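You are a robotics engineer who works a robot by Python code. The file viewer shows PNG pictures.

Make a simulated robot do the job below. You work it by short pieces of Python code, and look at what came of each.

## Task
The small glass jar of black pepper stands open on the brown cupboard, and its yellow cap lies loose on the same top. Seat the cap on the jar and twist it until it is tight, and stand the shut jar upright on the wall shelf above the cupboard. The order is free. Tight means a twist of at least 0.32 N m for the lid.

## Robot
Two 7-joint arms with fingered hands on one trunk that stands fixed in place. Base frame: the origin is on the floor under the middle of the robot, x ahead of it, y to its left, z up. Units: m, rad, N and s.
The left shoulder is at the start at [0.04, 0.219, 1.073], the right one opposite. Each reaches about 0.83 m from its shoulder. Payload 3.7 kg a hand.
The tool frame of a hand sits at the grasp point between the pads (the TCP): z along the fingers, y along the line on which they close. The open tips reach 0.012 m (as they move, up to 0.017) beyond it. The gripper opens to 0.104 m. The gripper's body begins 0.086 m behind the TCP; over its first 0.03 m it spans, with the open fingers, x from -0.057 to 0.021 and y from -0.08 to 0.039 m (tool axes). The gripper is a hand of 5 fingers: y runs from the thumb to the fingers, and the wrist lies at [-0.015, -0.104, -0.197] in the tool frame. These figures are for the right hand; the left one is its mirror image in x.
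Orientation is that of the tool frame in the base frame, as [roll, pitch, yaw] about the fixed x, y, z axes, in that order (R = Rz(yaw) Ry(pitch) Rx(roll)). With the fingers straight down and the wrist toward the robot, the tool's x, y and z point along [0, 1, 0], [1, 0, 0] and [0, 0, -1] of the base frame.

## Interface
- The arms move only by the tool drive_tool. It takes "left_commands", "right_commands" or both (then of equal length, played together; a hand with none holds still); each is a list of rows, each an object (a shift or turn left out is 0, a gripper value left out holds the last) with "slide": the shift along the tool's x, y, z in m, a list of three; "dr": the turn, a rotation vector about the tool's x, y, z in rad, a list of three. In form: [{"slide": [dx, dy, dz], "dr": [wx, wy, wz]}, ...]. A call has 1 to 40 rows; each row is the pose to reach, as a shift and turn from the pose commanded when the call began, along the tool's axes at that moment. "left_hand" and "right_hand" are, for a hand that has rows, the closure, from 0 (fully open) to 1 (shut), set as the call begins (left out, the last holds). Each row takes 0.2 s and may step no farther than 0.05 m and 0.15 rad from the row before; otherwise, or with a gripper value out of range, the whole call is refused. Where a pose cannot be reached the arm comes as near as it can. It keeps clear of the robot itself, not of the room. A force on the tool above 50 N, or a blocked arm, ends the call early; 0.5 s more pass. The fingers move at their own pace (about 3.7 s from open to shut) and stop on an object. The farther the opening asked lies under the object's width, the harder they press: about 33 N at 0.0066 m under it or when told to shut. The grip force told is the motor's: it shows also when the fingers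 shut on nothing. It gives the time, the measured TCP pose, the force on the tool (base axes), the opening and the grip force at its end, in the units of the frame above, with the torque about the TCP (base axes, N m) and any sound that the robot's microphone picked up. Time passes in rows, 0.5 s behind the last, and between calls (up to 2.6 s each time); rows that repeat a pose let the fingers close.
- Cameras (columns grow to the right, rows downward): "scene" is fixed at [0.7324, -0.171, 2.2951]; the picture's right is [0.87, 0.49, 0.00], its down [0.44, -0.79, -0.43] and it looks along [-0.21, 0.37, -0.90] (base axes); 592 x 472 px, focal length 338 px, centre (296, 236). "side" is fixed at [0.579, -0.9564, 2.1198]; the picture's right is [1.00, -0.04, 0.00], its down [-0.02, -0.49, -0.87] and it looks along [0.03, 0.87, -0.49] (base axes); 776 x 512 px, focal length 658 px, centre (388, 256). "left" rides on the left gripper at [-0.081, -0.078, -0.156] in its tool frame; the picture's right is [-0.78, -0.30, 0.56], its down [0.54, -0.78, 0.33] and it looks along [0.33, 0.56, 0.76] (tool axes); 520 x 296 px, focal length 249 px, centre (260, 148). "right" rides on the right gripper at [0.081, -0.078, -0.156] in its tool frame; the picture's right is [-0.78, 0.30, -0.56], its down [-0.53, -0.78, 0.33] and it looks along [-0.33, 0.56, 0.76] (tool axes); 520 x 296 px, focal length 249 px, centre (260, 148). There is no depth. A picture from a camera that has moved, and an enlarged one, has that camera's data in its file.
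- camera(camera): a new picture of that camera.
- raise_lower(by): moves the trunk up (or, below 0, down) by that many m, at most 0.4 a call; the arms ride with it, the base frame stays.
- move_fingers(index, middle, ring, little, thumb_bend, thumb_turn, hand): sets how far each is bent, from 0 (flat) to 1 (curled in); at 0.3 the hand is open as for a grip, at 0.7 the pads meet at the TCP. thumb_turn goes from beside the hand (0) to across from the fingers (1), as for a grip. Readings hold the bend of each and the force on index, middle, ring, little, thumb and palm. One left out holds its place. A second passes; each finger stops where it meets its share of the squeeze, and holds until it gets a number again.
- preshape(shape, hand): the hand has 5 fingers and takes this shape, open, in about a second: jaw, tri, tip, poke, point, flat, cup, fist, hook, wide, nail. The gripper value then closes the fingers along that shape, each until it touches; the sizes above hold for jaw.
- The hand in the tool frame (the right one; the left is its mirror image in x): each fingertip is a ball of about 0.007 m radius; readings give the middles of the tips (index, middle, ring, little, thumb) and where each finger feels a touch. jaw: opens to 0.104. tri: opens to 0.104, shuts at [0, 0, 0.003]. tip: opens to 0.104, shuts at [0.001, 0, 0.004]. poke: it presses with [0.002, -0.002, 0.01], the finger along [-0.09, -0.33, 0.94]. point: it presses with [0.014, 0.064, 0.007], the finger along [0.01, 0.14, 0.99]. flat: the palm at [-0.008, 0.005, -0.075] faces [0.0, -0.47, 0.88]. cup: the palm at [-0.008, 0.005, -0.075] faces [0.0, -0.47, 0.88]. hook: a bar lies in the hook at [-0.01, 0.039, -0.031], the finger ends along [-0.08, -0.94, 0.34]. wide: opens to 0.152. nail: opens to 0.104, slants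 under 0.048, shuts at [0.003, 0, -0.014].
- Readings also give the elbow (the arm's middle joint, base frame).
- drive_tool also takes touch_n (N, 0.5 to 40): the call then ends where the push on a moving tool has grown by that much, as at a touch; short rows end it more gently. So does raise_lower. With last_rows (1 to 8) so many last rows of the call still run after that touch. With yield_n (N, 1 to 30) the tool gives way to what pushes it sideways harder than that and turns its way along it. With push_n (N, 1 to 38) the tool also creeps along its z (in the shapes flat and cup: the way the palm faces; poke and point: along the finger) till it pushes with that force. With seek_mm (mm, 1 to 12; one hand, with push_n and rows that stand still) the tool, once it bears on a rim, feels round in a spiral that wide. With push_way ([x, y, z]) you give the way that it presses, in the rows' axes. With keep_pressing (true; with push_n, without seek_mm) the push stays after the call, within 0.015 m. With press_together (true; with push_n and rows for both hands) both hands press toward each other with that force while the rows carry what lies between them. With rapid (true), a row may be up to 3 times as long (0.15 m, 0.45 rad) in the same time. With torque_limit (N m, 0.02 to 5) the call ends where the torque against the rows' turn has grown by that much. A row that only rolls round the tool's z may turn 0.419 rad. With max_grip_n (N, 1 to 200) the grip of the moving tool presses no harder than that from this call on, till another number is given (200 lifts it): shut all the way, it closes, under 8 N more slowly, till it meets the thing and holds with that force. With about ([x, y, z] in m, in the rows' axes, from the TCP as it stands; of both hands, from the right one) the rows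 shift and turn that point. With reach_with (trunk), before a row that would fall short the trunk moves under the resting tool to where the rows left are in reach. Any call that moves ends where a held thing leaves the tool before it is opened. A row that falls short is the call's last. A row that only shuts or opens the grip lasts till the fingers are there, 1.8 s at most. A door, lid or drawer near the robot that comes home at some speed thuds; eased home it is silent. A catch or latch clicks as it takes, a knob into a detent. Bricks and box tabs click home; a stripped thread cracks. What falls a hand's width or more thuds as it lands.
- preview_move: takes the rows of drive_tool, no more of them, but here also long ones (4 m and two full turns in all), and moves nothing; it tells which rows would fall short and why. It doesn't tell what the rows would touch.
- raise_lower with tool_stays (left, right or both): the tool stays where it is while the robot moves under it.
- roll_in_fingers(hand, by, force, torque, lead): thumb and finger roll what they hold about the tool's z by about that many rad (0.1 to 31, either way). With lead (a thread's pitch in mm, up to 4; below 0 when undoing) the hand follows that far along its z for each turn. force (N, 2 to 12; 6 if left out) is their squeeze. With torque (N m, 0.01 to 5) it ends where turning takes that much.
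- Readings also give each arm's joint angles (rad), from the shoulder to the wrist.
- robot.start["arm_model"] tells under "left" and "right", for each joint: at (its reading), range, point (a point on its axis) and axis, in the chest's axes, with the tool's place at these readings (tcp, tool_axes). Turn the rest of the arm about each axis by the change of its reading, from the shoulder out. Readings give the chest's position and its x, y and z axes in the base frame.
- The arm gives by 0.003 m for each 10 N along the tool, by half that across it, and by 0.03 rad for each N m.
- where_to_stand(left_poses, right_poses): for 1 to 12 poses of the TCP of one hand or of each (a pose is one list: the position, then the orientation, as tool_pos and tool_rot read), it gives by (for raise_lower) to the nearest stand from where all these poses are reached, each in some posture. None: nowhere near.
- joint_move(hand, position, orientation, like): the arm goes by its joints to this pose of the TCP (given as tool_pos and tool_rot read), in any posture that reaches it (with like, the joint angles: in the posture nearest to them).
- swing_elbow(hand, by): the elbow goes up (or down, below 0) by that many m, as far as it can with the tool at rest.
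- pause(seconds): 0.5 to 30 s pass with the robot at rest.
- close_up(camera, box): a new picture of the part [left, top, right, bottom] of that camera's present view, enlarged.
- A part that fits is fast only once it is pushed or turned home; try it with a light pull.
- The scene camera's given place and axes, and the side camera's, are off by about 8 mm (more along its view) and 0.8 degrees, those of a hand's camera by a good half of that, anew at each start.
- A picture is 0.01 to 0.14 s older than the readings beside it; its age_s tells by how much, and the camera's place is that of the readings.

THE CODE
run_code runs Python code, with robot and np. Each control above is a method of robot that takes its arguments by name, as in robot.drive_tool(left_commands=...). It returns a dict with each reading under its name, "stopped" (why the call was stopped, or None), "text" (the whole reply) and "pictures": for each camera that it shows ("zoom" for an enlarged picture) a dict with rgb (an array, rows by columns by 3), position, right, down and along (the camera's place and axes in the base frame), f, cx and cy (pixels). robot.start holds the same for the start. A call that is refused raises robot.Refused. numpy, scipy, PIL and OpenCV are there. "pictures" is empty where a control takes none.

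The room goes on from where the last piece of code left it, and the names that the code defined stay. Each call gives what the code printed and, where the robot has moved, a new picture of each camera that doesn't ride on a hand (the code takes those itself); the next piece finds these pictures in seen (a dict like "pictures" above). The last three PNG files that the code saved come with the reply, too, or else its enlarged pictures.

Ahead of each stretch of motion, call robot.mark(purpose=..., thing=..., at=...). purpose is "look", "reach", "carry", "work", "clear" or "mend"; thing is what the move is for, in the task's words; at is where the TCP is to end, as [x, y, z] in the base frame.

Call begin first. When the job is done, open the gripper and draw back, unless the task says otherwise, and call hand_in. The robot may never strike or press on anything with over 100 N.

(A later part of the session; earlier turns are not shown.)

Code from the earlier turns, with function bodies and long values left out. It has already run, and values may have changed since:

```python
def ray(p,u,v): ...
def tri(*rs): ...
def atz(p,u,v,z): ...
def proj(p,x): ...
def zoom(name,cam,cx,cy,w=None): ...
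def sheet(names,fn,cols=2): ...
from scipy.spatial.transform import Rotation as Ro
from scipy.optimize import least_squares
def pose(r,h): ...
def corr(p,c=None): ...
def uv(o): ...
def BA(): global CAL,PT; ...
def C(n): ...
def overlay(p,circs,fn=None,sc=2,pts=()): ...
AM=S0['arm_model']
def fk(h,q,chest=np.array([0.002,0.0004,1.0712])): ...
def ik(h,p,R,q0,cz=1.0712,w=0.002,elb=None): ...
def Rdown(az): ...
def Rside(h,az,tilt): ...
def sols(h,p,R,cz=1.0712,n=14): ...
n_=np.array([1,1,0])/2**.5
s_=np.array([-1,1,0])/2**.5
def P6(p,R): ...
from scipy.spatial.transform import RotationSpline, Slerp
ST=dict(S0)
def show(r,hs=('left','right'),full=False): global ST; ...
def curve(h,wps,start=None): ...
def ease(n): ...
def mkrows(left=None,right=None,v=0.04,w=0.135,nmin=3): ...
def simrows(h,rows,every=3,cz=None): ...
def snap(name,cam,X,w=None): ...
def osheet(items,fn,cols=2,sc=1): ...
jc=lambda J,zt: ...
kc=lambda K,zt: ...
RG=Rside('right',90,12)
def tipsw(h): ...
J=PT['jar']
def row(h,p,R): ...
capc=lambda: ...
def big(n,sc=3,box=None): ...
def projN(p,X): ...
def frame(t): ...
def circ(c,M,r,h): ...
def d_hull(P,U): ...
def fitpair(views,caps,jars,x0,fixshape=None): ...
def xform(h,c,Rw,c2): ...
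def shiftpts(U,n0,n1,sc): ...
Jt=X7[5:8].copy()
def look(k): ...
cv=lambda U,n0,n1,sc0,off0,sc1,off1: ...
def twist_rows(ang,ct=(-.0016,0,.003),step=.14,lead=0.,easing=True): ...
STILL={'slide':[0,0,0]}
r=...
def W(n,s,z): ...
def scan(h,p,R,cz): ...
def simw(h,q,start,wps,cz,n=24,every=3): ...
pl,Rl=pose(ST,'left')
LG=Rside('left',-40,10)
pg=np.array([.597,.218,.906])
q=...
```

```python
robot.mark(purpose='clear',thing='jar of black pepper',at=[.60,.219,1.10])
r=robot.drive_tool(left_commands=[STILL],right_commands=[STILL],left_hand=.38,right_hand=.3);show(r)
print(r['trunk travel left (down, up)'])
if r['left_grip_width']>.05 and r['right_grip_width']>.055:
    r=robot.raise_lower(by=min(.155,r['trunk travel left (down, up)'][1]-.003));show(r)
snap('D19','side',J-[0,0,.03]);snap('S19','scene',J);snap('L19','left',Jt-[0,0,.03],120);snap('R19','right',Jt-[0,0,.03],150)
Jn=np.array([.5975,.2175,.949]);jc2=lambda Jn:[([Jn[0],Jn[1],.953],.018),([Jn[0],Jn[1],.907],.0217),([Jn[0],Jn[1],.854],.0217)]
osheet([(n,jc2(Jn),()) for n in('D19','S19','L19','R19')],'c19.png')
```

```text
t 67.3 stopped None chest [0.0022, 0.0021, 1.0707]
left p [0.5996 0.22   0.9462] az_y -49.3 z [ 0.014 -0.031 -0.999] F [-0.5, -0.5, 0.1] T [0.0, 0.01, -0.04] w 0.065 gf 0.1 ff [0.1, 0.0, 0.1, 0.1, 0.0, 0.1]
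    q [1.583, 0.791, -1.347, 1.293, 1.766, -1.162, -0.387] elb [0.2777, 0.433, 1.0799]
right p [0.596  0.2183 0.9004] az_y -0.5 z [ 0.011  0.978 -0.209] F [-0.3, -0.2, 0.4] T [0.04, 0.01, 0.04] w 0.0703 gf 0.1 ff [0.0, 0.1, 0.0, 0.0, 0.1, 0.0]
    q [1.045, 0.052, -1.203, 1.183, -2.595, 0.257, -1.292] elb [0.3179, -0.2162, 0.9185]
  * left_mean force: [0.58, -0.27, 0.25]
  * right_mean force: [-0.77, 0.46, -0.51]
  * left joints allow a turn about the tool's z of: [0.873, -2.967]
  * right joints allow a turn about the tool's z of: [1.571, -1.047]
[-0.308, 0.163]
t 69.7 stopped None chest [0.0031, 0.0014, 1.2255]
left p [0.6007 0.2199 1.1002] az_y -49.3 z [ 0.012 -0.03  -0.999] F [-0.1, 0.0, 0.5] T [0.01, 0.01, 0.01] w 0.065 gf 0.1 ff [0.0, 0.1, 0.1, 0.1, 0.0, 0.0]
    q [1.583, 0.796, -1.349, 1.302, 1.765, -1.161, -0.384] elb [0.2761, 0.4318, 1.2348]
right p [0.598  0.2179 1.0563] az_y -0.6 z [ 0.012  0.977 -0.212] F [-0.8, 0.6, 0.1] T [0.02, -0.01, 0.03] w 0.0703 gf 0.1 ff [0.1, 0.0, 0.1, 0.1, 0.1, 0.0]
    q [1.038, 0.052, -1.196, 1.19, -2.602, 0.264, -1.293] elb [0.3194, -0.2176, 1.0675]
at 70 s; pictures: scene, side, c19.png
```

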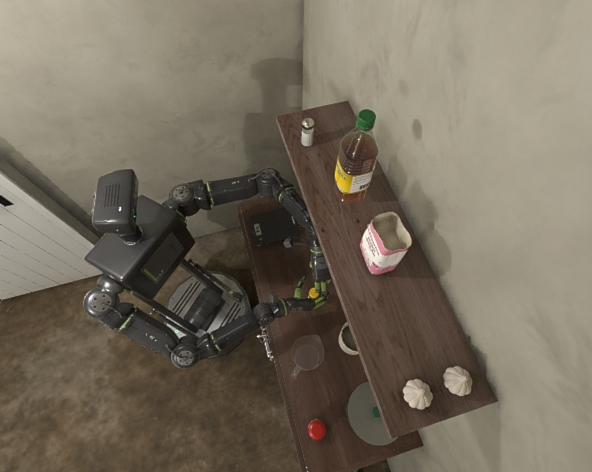

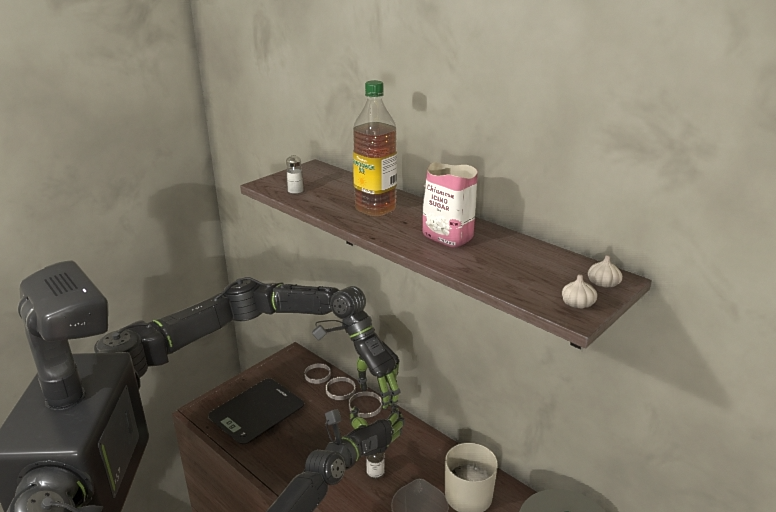

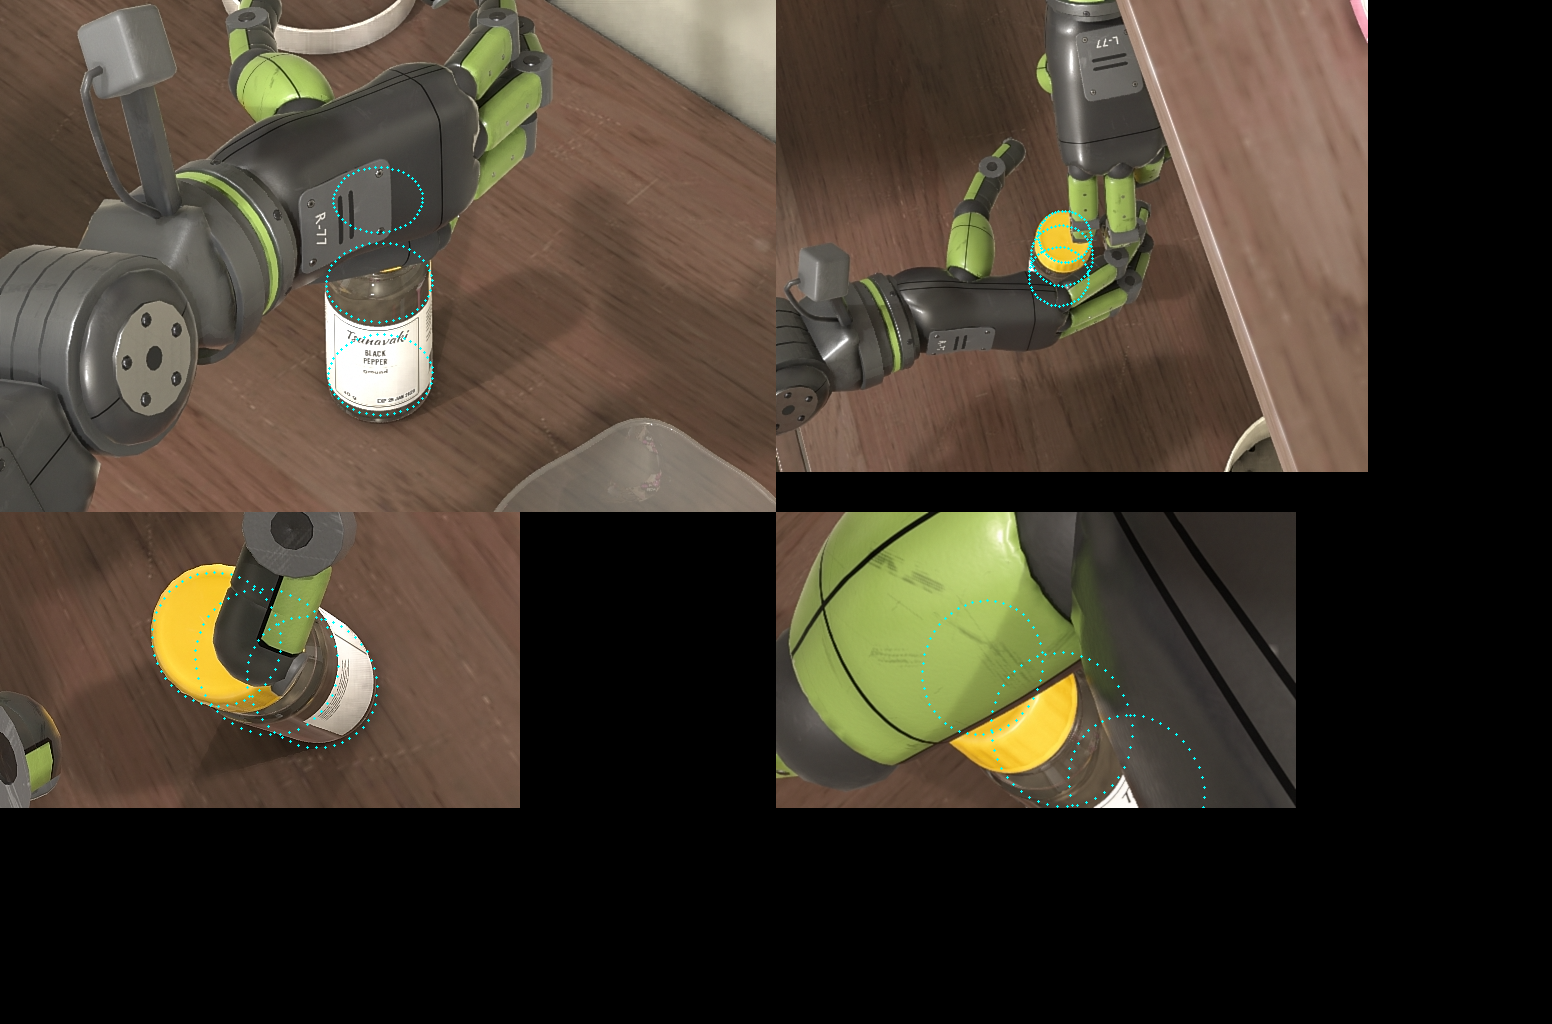

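```python
TL=15;LG=Rside('left',-42,TL);fw=np.array([np.cos(np.radians(-42)),np.sin(np.radians(-42)),0])
pg=np.array([Jn[0],Jn[1],.907])-fw*.002
def prev(h,wps):
    t=robot.preview_move(**{h+'_commands':[row(h,*w) for w in wps]})['text'];print(t)
pl,Rl=pose(ST,'left')
sl=Slerp([0,1],Ro.from_matrix(np.array([Rl,LG])))
APP=[(pg-fw*.035+[0,0,.175],sl(.3).as_matrix()),(pg-fw*.06+[0,0,.07],sl(.75).as_matrix()),(pg-fw*.045+[0,0,.01],LG)]
CAR=[([.585,.21,.97],LG),(W(.485,-.27,1.25),Rside('left',-35,TL)),(W(.48,-.22,1.48),Rside('left',-18,TL)),(W(.50,-.13,1.60),Rside('left',5,TL)),(W(.618,-.09,1.585),Rside('left',20,TL))]
prev('left',APP+[(pg,LG)]+CAR+[(W(.618,-.09,1.56),Rside('left',20,TL))])
prev('right',[([.43,-.10,1.07],Rside('right',60,25))])
zoom('Dsh','side',335,195,150);zoom('Ssh','scene',328,165,110)
g=W(.618,-.09,1.5088)
osheet([(n,[(g,.0217),(g+[0,0,.103],.0194)],[W(.56,s,1.5088) for s in np.arange(-.2,.11,.05)]) for n in('Dsh','Ssh')],'sh.png')
```

```text
every row is in reach
left fingertips at the last pose, as now bent (base frame): [[0.49, 0.411, 1.568], [0.486, 0.409, 1.551], [0.444, 0.345, 1.551], [0.435, 0.341, 1.542], [0.514, 0.336, 1.56]]
right hand would fall short: row 1 (row 1: joint 5 at its end (1 is at the shoulder); short by 0.123 m and 0.192 rad; the last pose is in reach with the trunk moved by -0.2 m; with reach_with the robot looks for a place from which the rows are in reach)
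right fingertips at the last pose, as now bent (base frame): [[0.471, -0.116, 1.071], [0.467, -0.122, 1.056], [0.463, -0.132, 1.042], [0.452, -0.146, 1.035], [0.393, -0.075, 1.066]]
at 70 s; pictures: scene, side, sh.png
```

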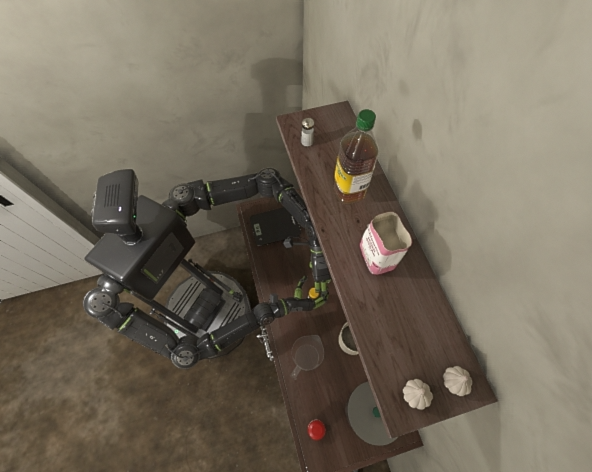

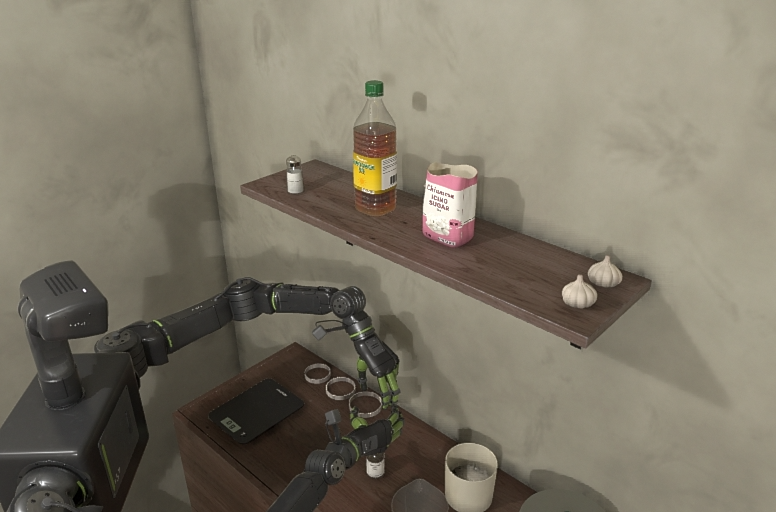

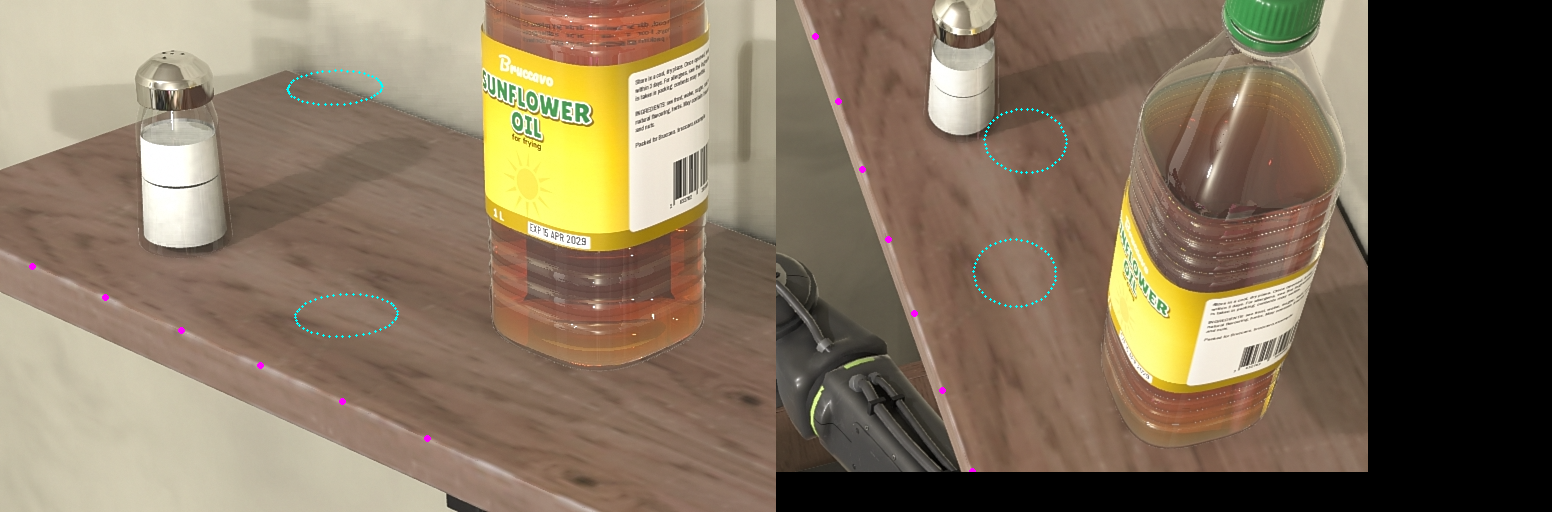

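```python
for p,az,tl in [([.50,-.06,1.09],90,12),([.52,-.06,1.09],90,25),([.50,-.08,1.10],95,25),([.54,-.05,1.10],90,12)]:
    print(p,az,tl);prev('right',[(p,Rside('right',az,tl))])
```

```text
[0.5, -0.06, 1.09] 90 12
every row is in reach
right fingertips at the last pose, as now bent (base frame): [[0.543, -0.055, 1.093], [0.543, -0.058, 1.077], [0.544, -0.066, 1.061], [0.542, -0.08, 1.049], [0.455, -0.057, 1.087]]
[0.52, -0.06, 1.09] 90 25
every row is in reach
right fingertips at the last pose, as now bent (base frame): [[0.563, -0.054, 1.092], [0.563, -0.061, 1.077], [0.564, -0.072, 1.063], [0.562, -0.089, 1.055], [0.475, -0.058, 1.087]]
[0.5, -0.08, 1.1] 95 25
every row is in reach
right fingertips at the last pose, as now bent (base frame): [[0.542, -0.07, 1.102], [0.543, -0.077, 1.086], [0.545, -0.088, 1.073], [0.545, -0.105, 1.065], [0.455, -0.082, 1.097]]
[0.54, -0.05, 1.1] 90 12
every row is in reach
right fingertips at the last pose, as now bent (base frame): [[0.583, -0.045, 1.103], [0.583, -0.048, 1.087], [0.584, -0.056, 1.071], [0.582, -0.07, 1.06], [0.495, -0.047, 1.097]]
at 70 s; pictures: scene, side
```

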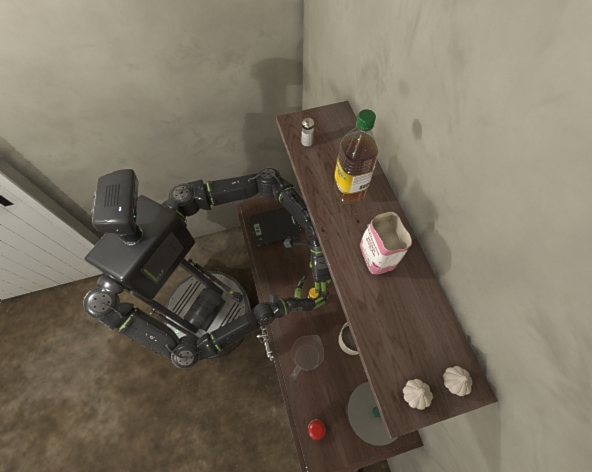

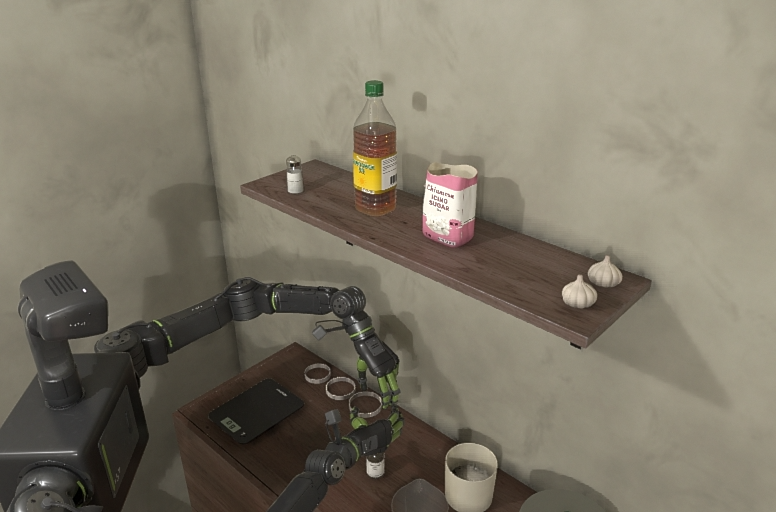

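```python
APP=[(pg-fw*.03+[0,0,.18],sl(.3).as_matrix()),(pg-fw*.06+[0,0,.085],sl(.75).as_matrix()),(pg-fw*.045+[0,0,.022],LG)]
lr=mkrows(left=APP)['left_commands'];n=len(lr)
rr=mkrows(right=[([.565,.10,1.058],RG),([.52,-.06,1.075],RG)],nmin=14)['right_commands'];rr=rr+[rr[-1]]*(n-len(rr))
print(n,robot.preview_move(left_commands=lr,right_commands=rr)['text'])
robot.mark(purpose='reach',thing='shut jar of black pepper',at=pg.tolist())
r=robot.drive_tool(left_commands=lr,right_commands=rr,left_hand=.25);show(r,full=True)
snap('D20','side',J-[.08,0,.03],220);snap('S20','scene',J);snap('L20','left',Jt-[0,0,.04],220);snap('R20','right',Jt-[0,0,.04])
osheet([(n,jc2(Jn),tipsw('left')) for n in('D20','S20','L20','R20')],'c20.png')
```

```text
22 every row is in reach
left fingertips at the last pose, as now bent (base frame): [[0.593, 0.274, 0.938], [0.589, 0.277, 0.92], [0.513, 0.283, 0.92], [0.505, 0.289, 0.911], [0.538, 0.217, 0.929]]
right fingertips at the last pose, as now bent (base frame): [[0.563, -0.055, 1.078], [0.563, -0.058, 1.062], [0.564, -0.066, 1.046], [0.562, -0.08, 1.035], [0.475, -0.057, 1.072]]
t 75.3 stopped None chest [0.0023, -0.0002, 1.2249]
left p [0.5613 0.2486 0.9318] az_y 48.0 z [ 0.719 -0.647 -0.255] F [-1.4, -0.8, -0.5] T [0.0, -0.02, 0.01] w 0.079 gf 0.0 ff [0.0, 0.0, 0.0, 0.0, 0.0, 0.1]
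    q [0.009, 0.538, -0.204, 1.813, -0.094, -0.389, 2.044] elb [0.0611, 0.379, 0.9525]
    tips [[-0.0091, 0.0453, 0.0042], [0.0081, 0.0453, 0.0041], [0.0245, -0.0077, -0.0554], [0.0363, -0.008, -0.0622], [0.0001, -0.0469, 0.0033]] [0.4, 0.4, 0.95, 0.96, 0.4, 0.99]
right p [ 0.5197 -0.059   1.0743] az_y -0.1 z [ 0.003  0.979 -0.203] F [0.5, 0.6, 0.3] T [0.02, 0.0, 0.01] w 0.0703 gf 0.0 ff [0.0, 0.0, 0.0, 0.0, 0.0, 0.0]
    q [1.18, 0.974, -1.487, 1.871, -2.236, -0.005, -1.318] elb [0.222, -0.4711, 1.1537]
    tips [[0.0059, 0.043, 0.0041], [-0.0118, 0.0425, 0.0047], [-0.0282, 0.0438, 0.0], [-0.0415, 0.0412, -0.0117], [0.0005, -0.045, 0.0034]] [0.42, 0.42, 0.42, 0.44, 0.43, 0.99]
  * left joints allow a turn about the tool's z of: [5.585, -2.618]
  * right joints allow a turn about the tool's z of: [6.283, -2.618]
at 75 s; pictures: scene, side, c20.png
```

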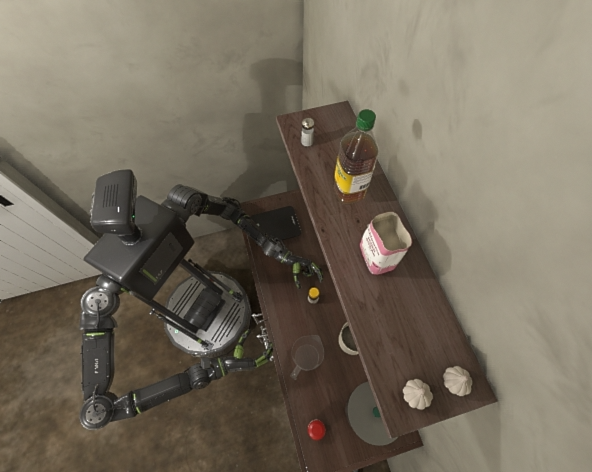

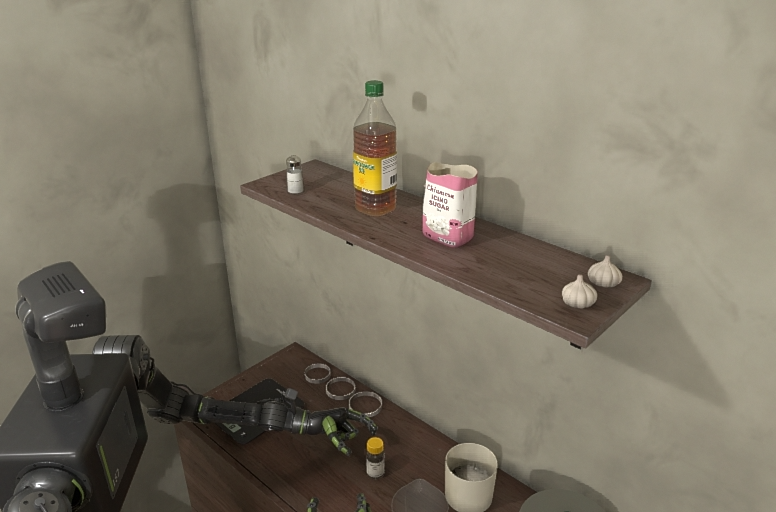

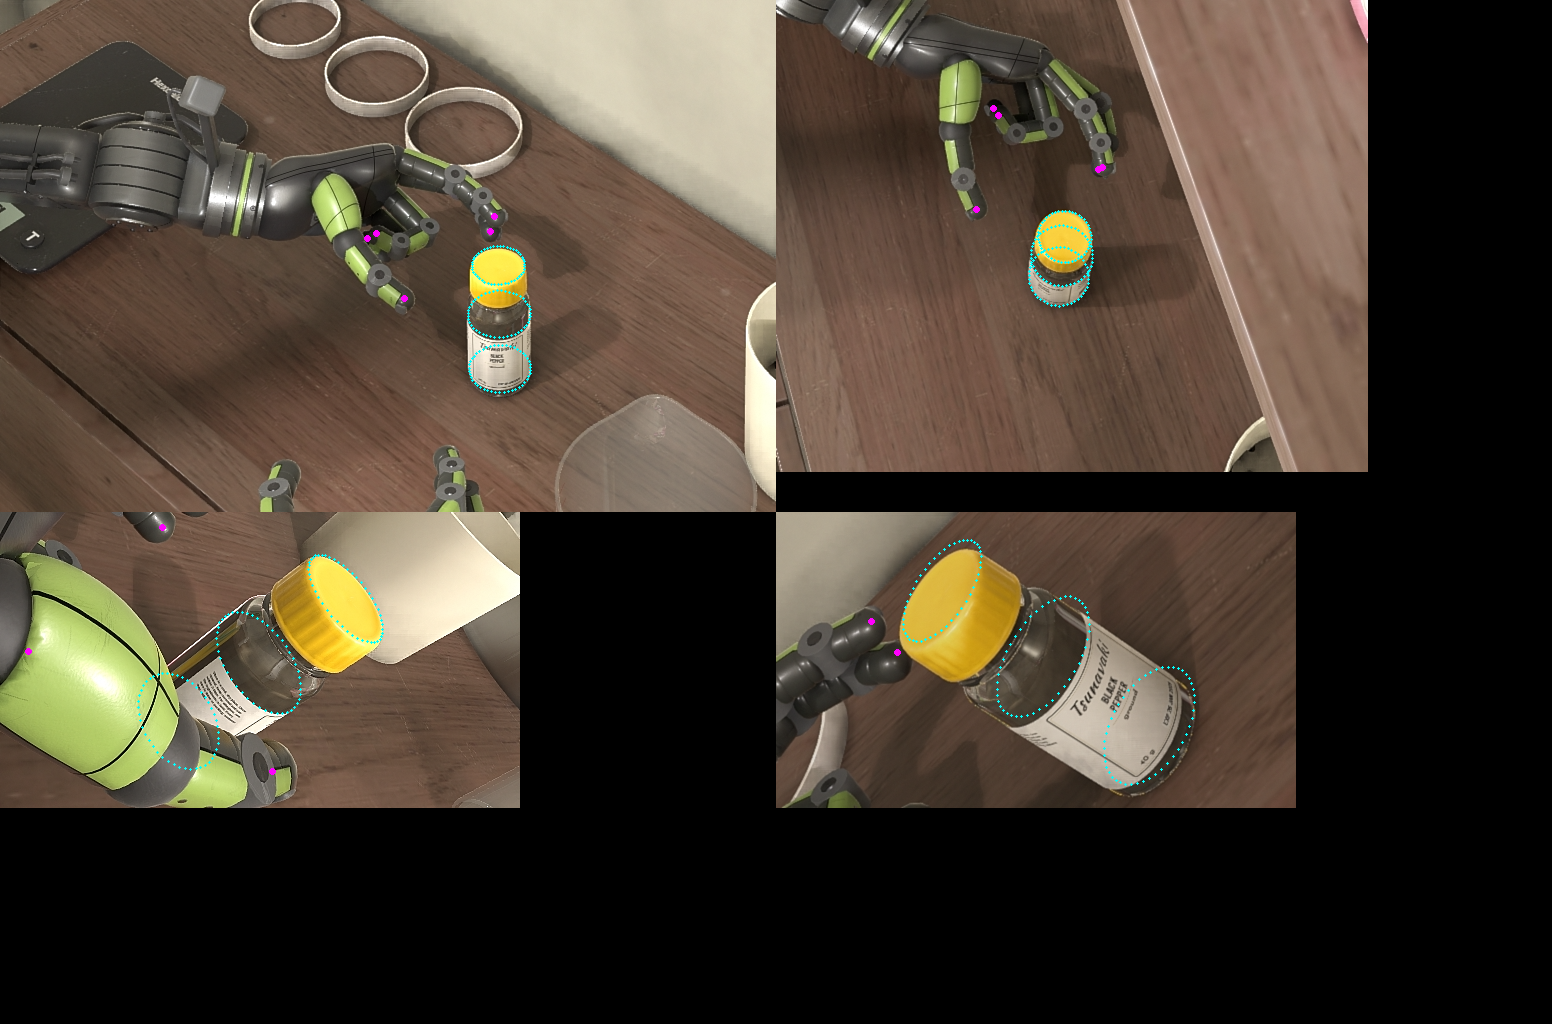

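```python
pg=np.array([Jn[0]-.0003,Jn[1],.905])-fw*.0015
robot.mark(purpose='reach',thing='shut jar of black pepper',at=pg.tolist())
r=robot.drive_tool(**mkrows(left=[(pg,LG)],v=.014),left_hand=.38);show(r,('left',))
if r['stopped'] is None and max(r['left_finger forces'])<.5:
    r=robot.drive_tool(left_commands=[STILL]*2,left_hand=1,max_grip_n=15);show(r,('left',),True)
snap('D21','side',J-[.0,0,.03]);snap('S21','scene',J);snap('L21','left',Jt-[0,0,.04],260);snap('R21','right',Jt-[0,0,.04])
osheet([(n,jc2(Jn),tipsw('left')) for n in('D21','S21','L21','R21')],'c21.png')
```

```text
t 77.6 stopped None chest [0.0026, -0.0005, 1.2249]
left p [0.5975 0.2189 0.9027] az_y 48.0 z [ 0.717 -0.648 -0.258] F [0.5, 0.4, -0.1] T [-0.01, -0.02, 0.02] w 0.0641 gf 0.1 ff [0.1, 0.1, 0.1, 0.0, 0.0, 0.0]
    q [0.124, 0.401, -0.253, 1.628, -0.152, -0.339, 1.998] elb [0.0953, 0.337, 0.9359]
  * left joints allow a turn about the tool's z of: [5.585, -3.316]
t 79.9 stopped None chest [0.0026, -0.0005, 1.2249]
left p [0.5974 0.2187 0.9024] az_y 47.9 z [ 0.716 -0.648 -0.259] F [-0.2, 0.4, 0.8] T [-0.03, 0.04, -0.01] w 0.033 gf 14.7 ff [7.0, 7.5, 0.1, 0.0, 14.8, 0.0]
    q [0.124, 0.401, -0.253, 1.628, -0.152, -0.339, 1.998] elb [0.0936, 0.3369, 0.9348]
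    tips [[-0.0097, 0.0208, 0.0043], [0.0083, 0.022, 0.0042], [0.0255, -0.0067, -0.0621], [0.036, -0.0083, -0.0667], [0.0007, -0.0301, 0.0021]] [0.59, 0.58, 0.99, 1.0, 0.55, 1.0]
  * left_mean force: [-0.04, 0.02, 0.11]
  * left_touch: [[-0.0091, 0.0169, 0.0045], [0.0079, 0.0174, 0.0028], -, -, [-0.0008, -0.0255, 0.0049]]
  * right_mean force: [0.21, 0.08, -0.02]
  * left joints allow a turn about the tool's z of: [5.585, -3.316]
at 80 s; pictures: scene, side, c21.png
```

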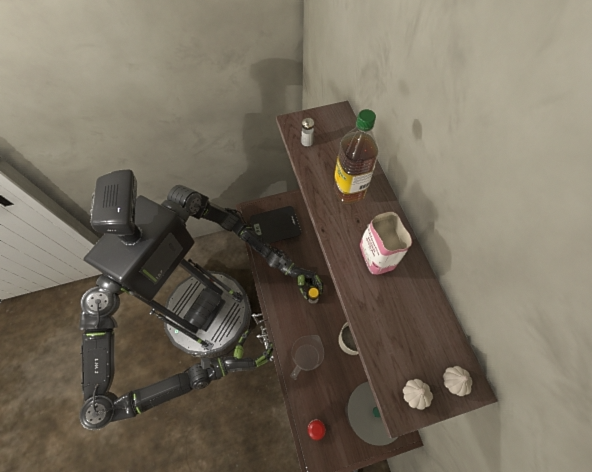

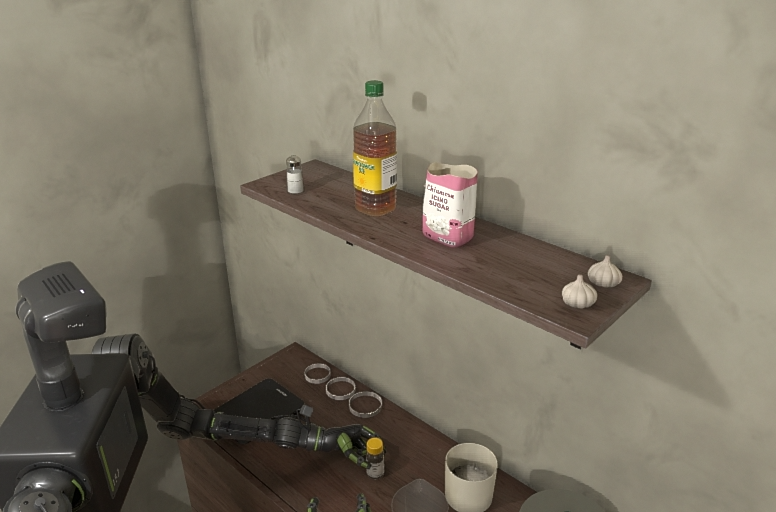

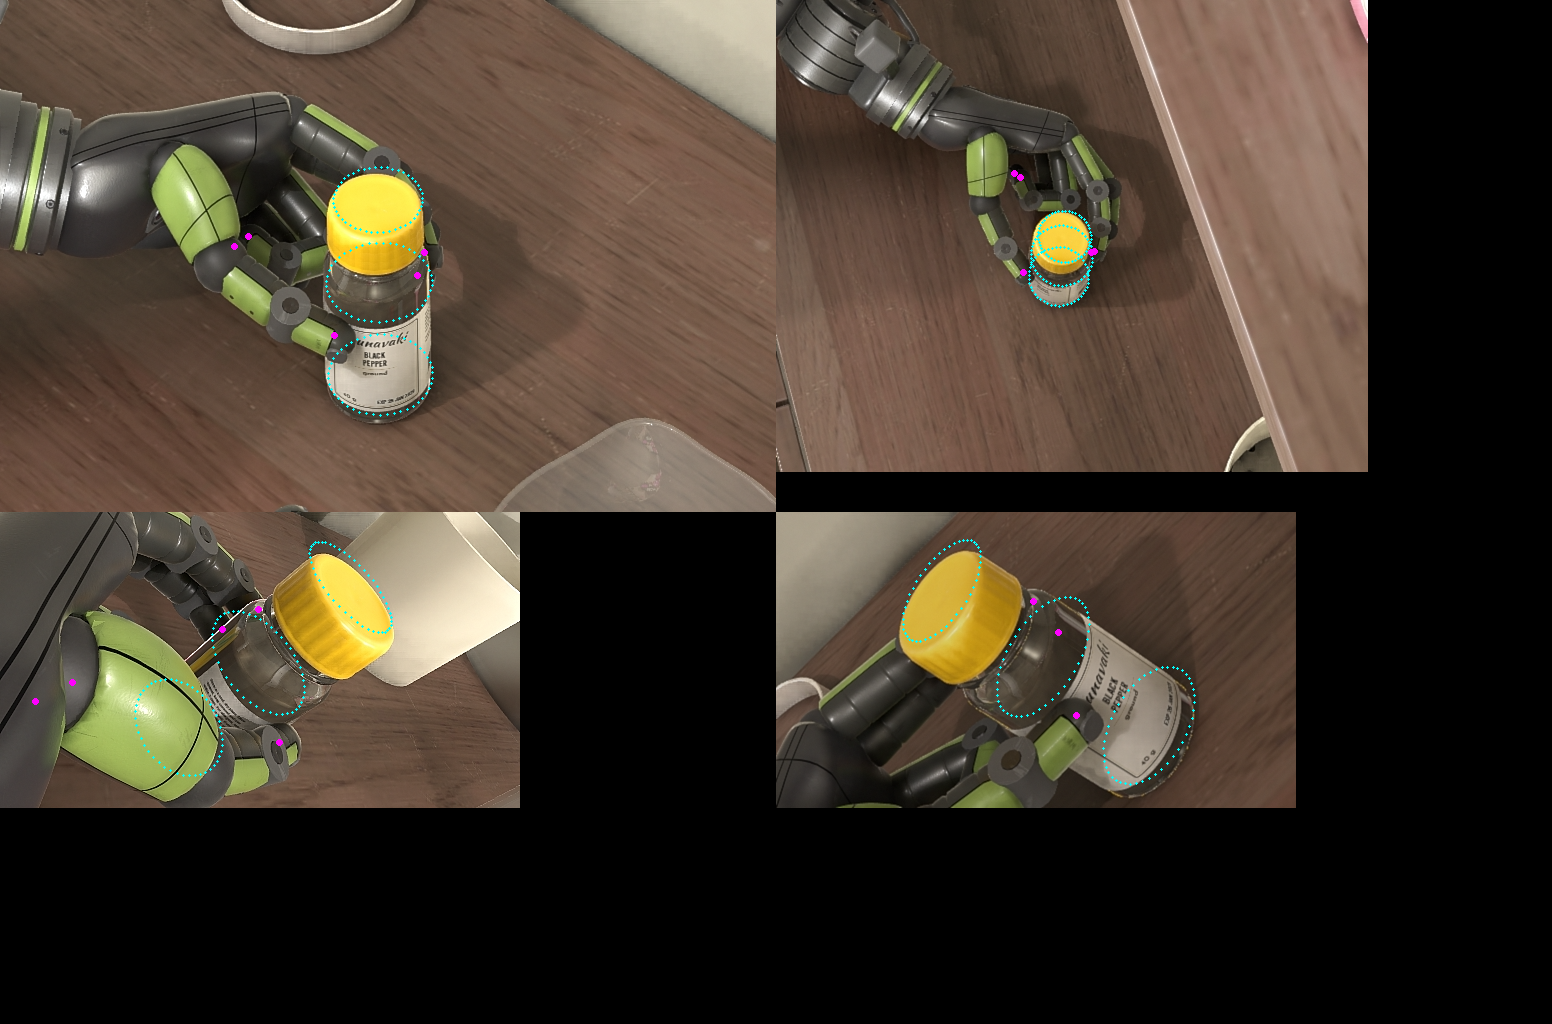

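```python
CAR=[([.588,.213,.96],LG),(W(.485,-.265,1.24),Rside('left',-35,TL)),(W(.475,-.215,1.47),Rside('left',-18,TL)),(W(.485,-.15,1.585),Rside('left',2,TL)),(W(.53,-.10,1.60),Rside('left',14,TL))]
rows=mkrows(left=CAR,v=.04);print(len(rows['left_commands']));pv=robot.preview_move(**rows)['text'];print(pv)
p0,R0=pose(ST,'left');print([(round(float((p0+R0@x['slide'])@n_),3),round(float((p0+R0@x['slide'])[2]),3)) for x in rows['left_commands']][::2])
if pv.startswith('every row'):
    robot.mark(purpose='carry',thing='shut jar of black pepper',at=W(.618,-.087,1.562).tolist())
    r=robot.drive_tool(**rows);show(r,('left',),True)
    pl,Rl=pose(ST,'left')
    snap('D22','side',pl,170);snap('S22','scene',pl+[.04,.04,0],130);snap('L22','left',pl,400)
    osheet([(n,[(g,.0217)],tipsw('left')) for n in('D22','S22','L22')],'c22.png')
```

```text
29
every row is in reach
left fingertips at the last pose, as now bent (base frame): [[0.445, 0.323, 1.608], [0.44, 0.323, 1.592], [0.381, 0.278, 1.592], [0.374, 0.275, 1.583], [0.454, 0.272, 1.6]]
[(0.576, 0.911), (0.571, 0.938), (0.562, 0.977), (0.548, 1.028), (0.528, 1.087), (0.505, 1.154), (0.487, 1.226), (0.479, 1.302), (0.476, 1.378), (0.475, 1.449), (0.474, 1.514), (0.477, 1.568), (0.492, 1.59), (0.514, 1.598), (0.53, 1.6)]
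t 87.0 stopped None chest [0.0026, -0.0005, 1.2249]
left p [0.4446 0.3025 1.6021] az_y 104.3 z [ 0.936  0.24  -0.259] F [0.2, -0.1, -1.2] T [0.01, 0.01, -0.01] w 0.0322 gf 14.9 ff [7.5, 8.1, 0.0, 0.0, 15.6, 0.1]
    q [2.77, 0.546, -1.808, 1.464, 1.016, -2.016, 2.534] elb [0.1446, 0.364, 1.487]
    tips [[-0.0097, 0.0208, 0.0043], [0.0088, 0.0224, 0.0033], [0.0247, -0.0052, -0.0649], [0.0367, -0.0051, -0.0699], [-0.001, -0.0286, 0.0032]] [0.59, 0.58, 1.0, 1.0, 0.55, 1.0]
  * left_touch: [[-0.0096, 0.0175, 0.0037], [0.0093, 0.0181, 0.0044], -, -, [-0.0013, -0.0255, 0.0033]]
  * left joints allow a turn about the tool's z of: [5.061, -0.524]
at 87 s; pictures: scene, side, c22.png
```

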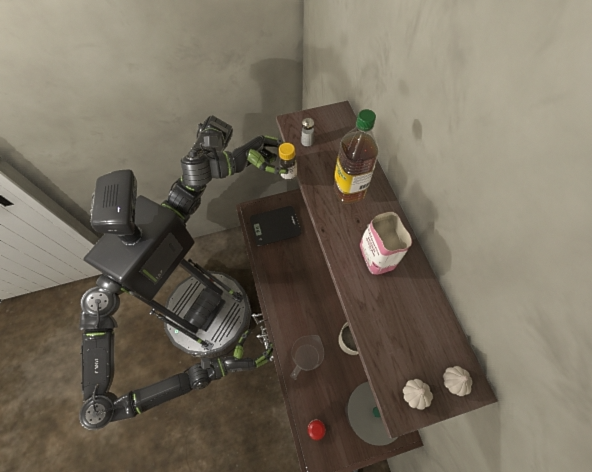

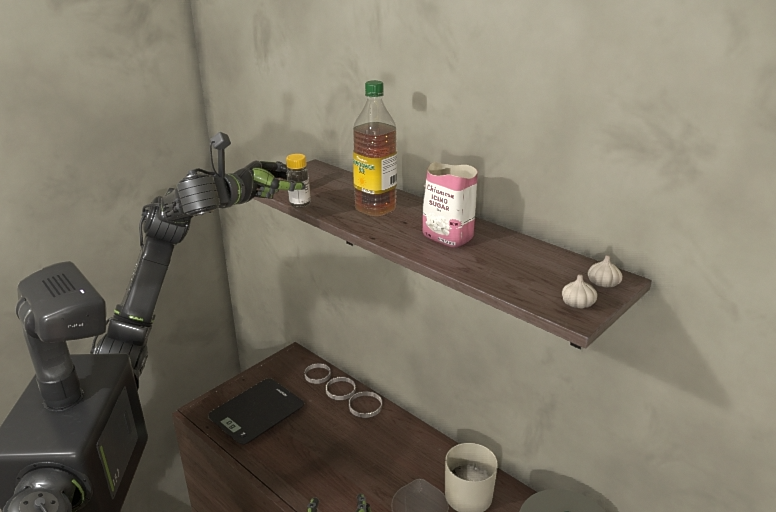

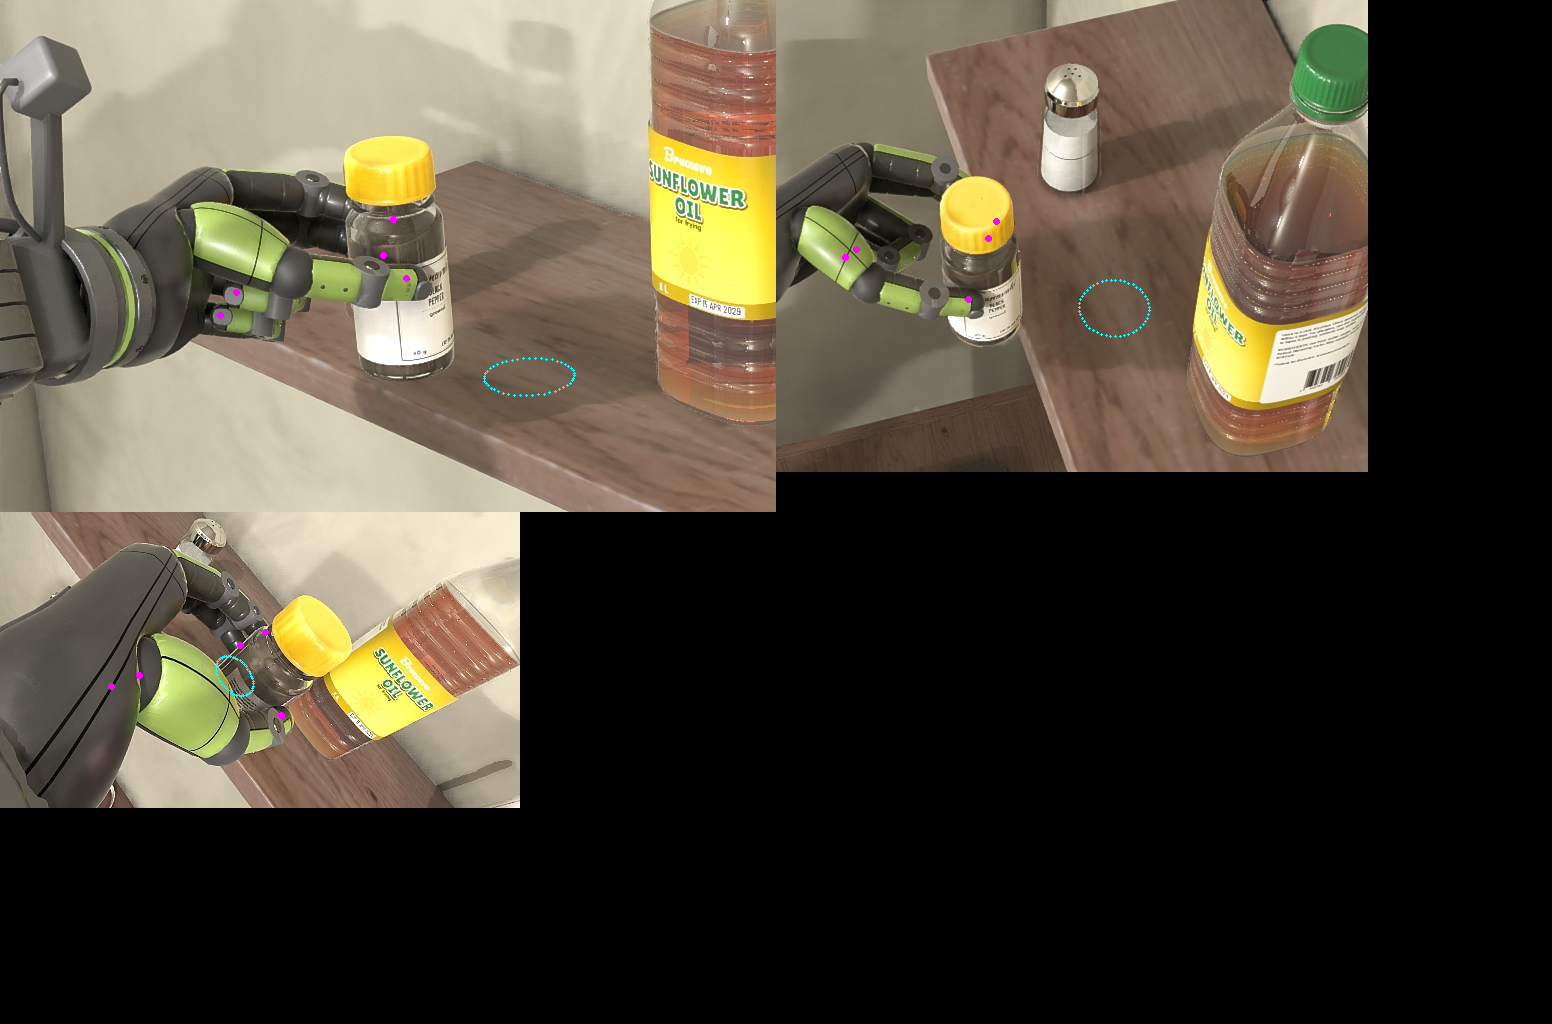

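```python
snap('D23','side',pl);snap('S23','scene',pl);snap('L23','left',pl+[0,0,.01],260)
jc0=pl+Rl@np.array([0,-.004,.002])
cc=[(jc0+[0,0,.0505],.018),(jc0+[0,0,.032],.0194),(jc0+[0,0,.0045],.0217),(jc0+[0,0,-.049],.0217)]
overlay(C('D23'),cc,None,3).crop((800,300,1560,1300)).save('D23.png');overlay(C('S23'),cc,None,3).crop((550,300,1250,1100)).save('S23.png');overlay(C('L23'),cc,'L23.png',3)
```

```text
at 87 s; pictures: D23.png, S23.png, L23.png
```

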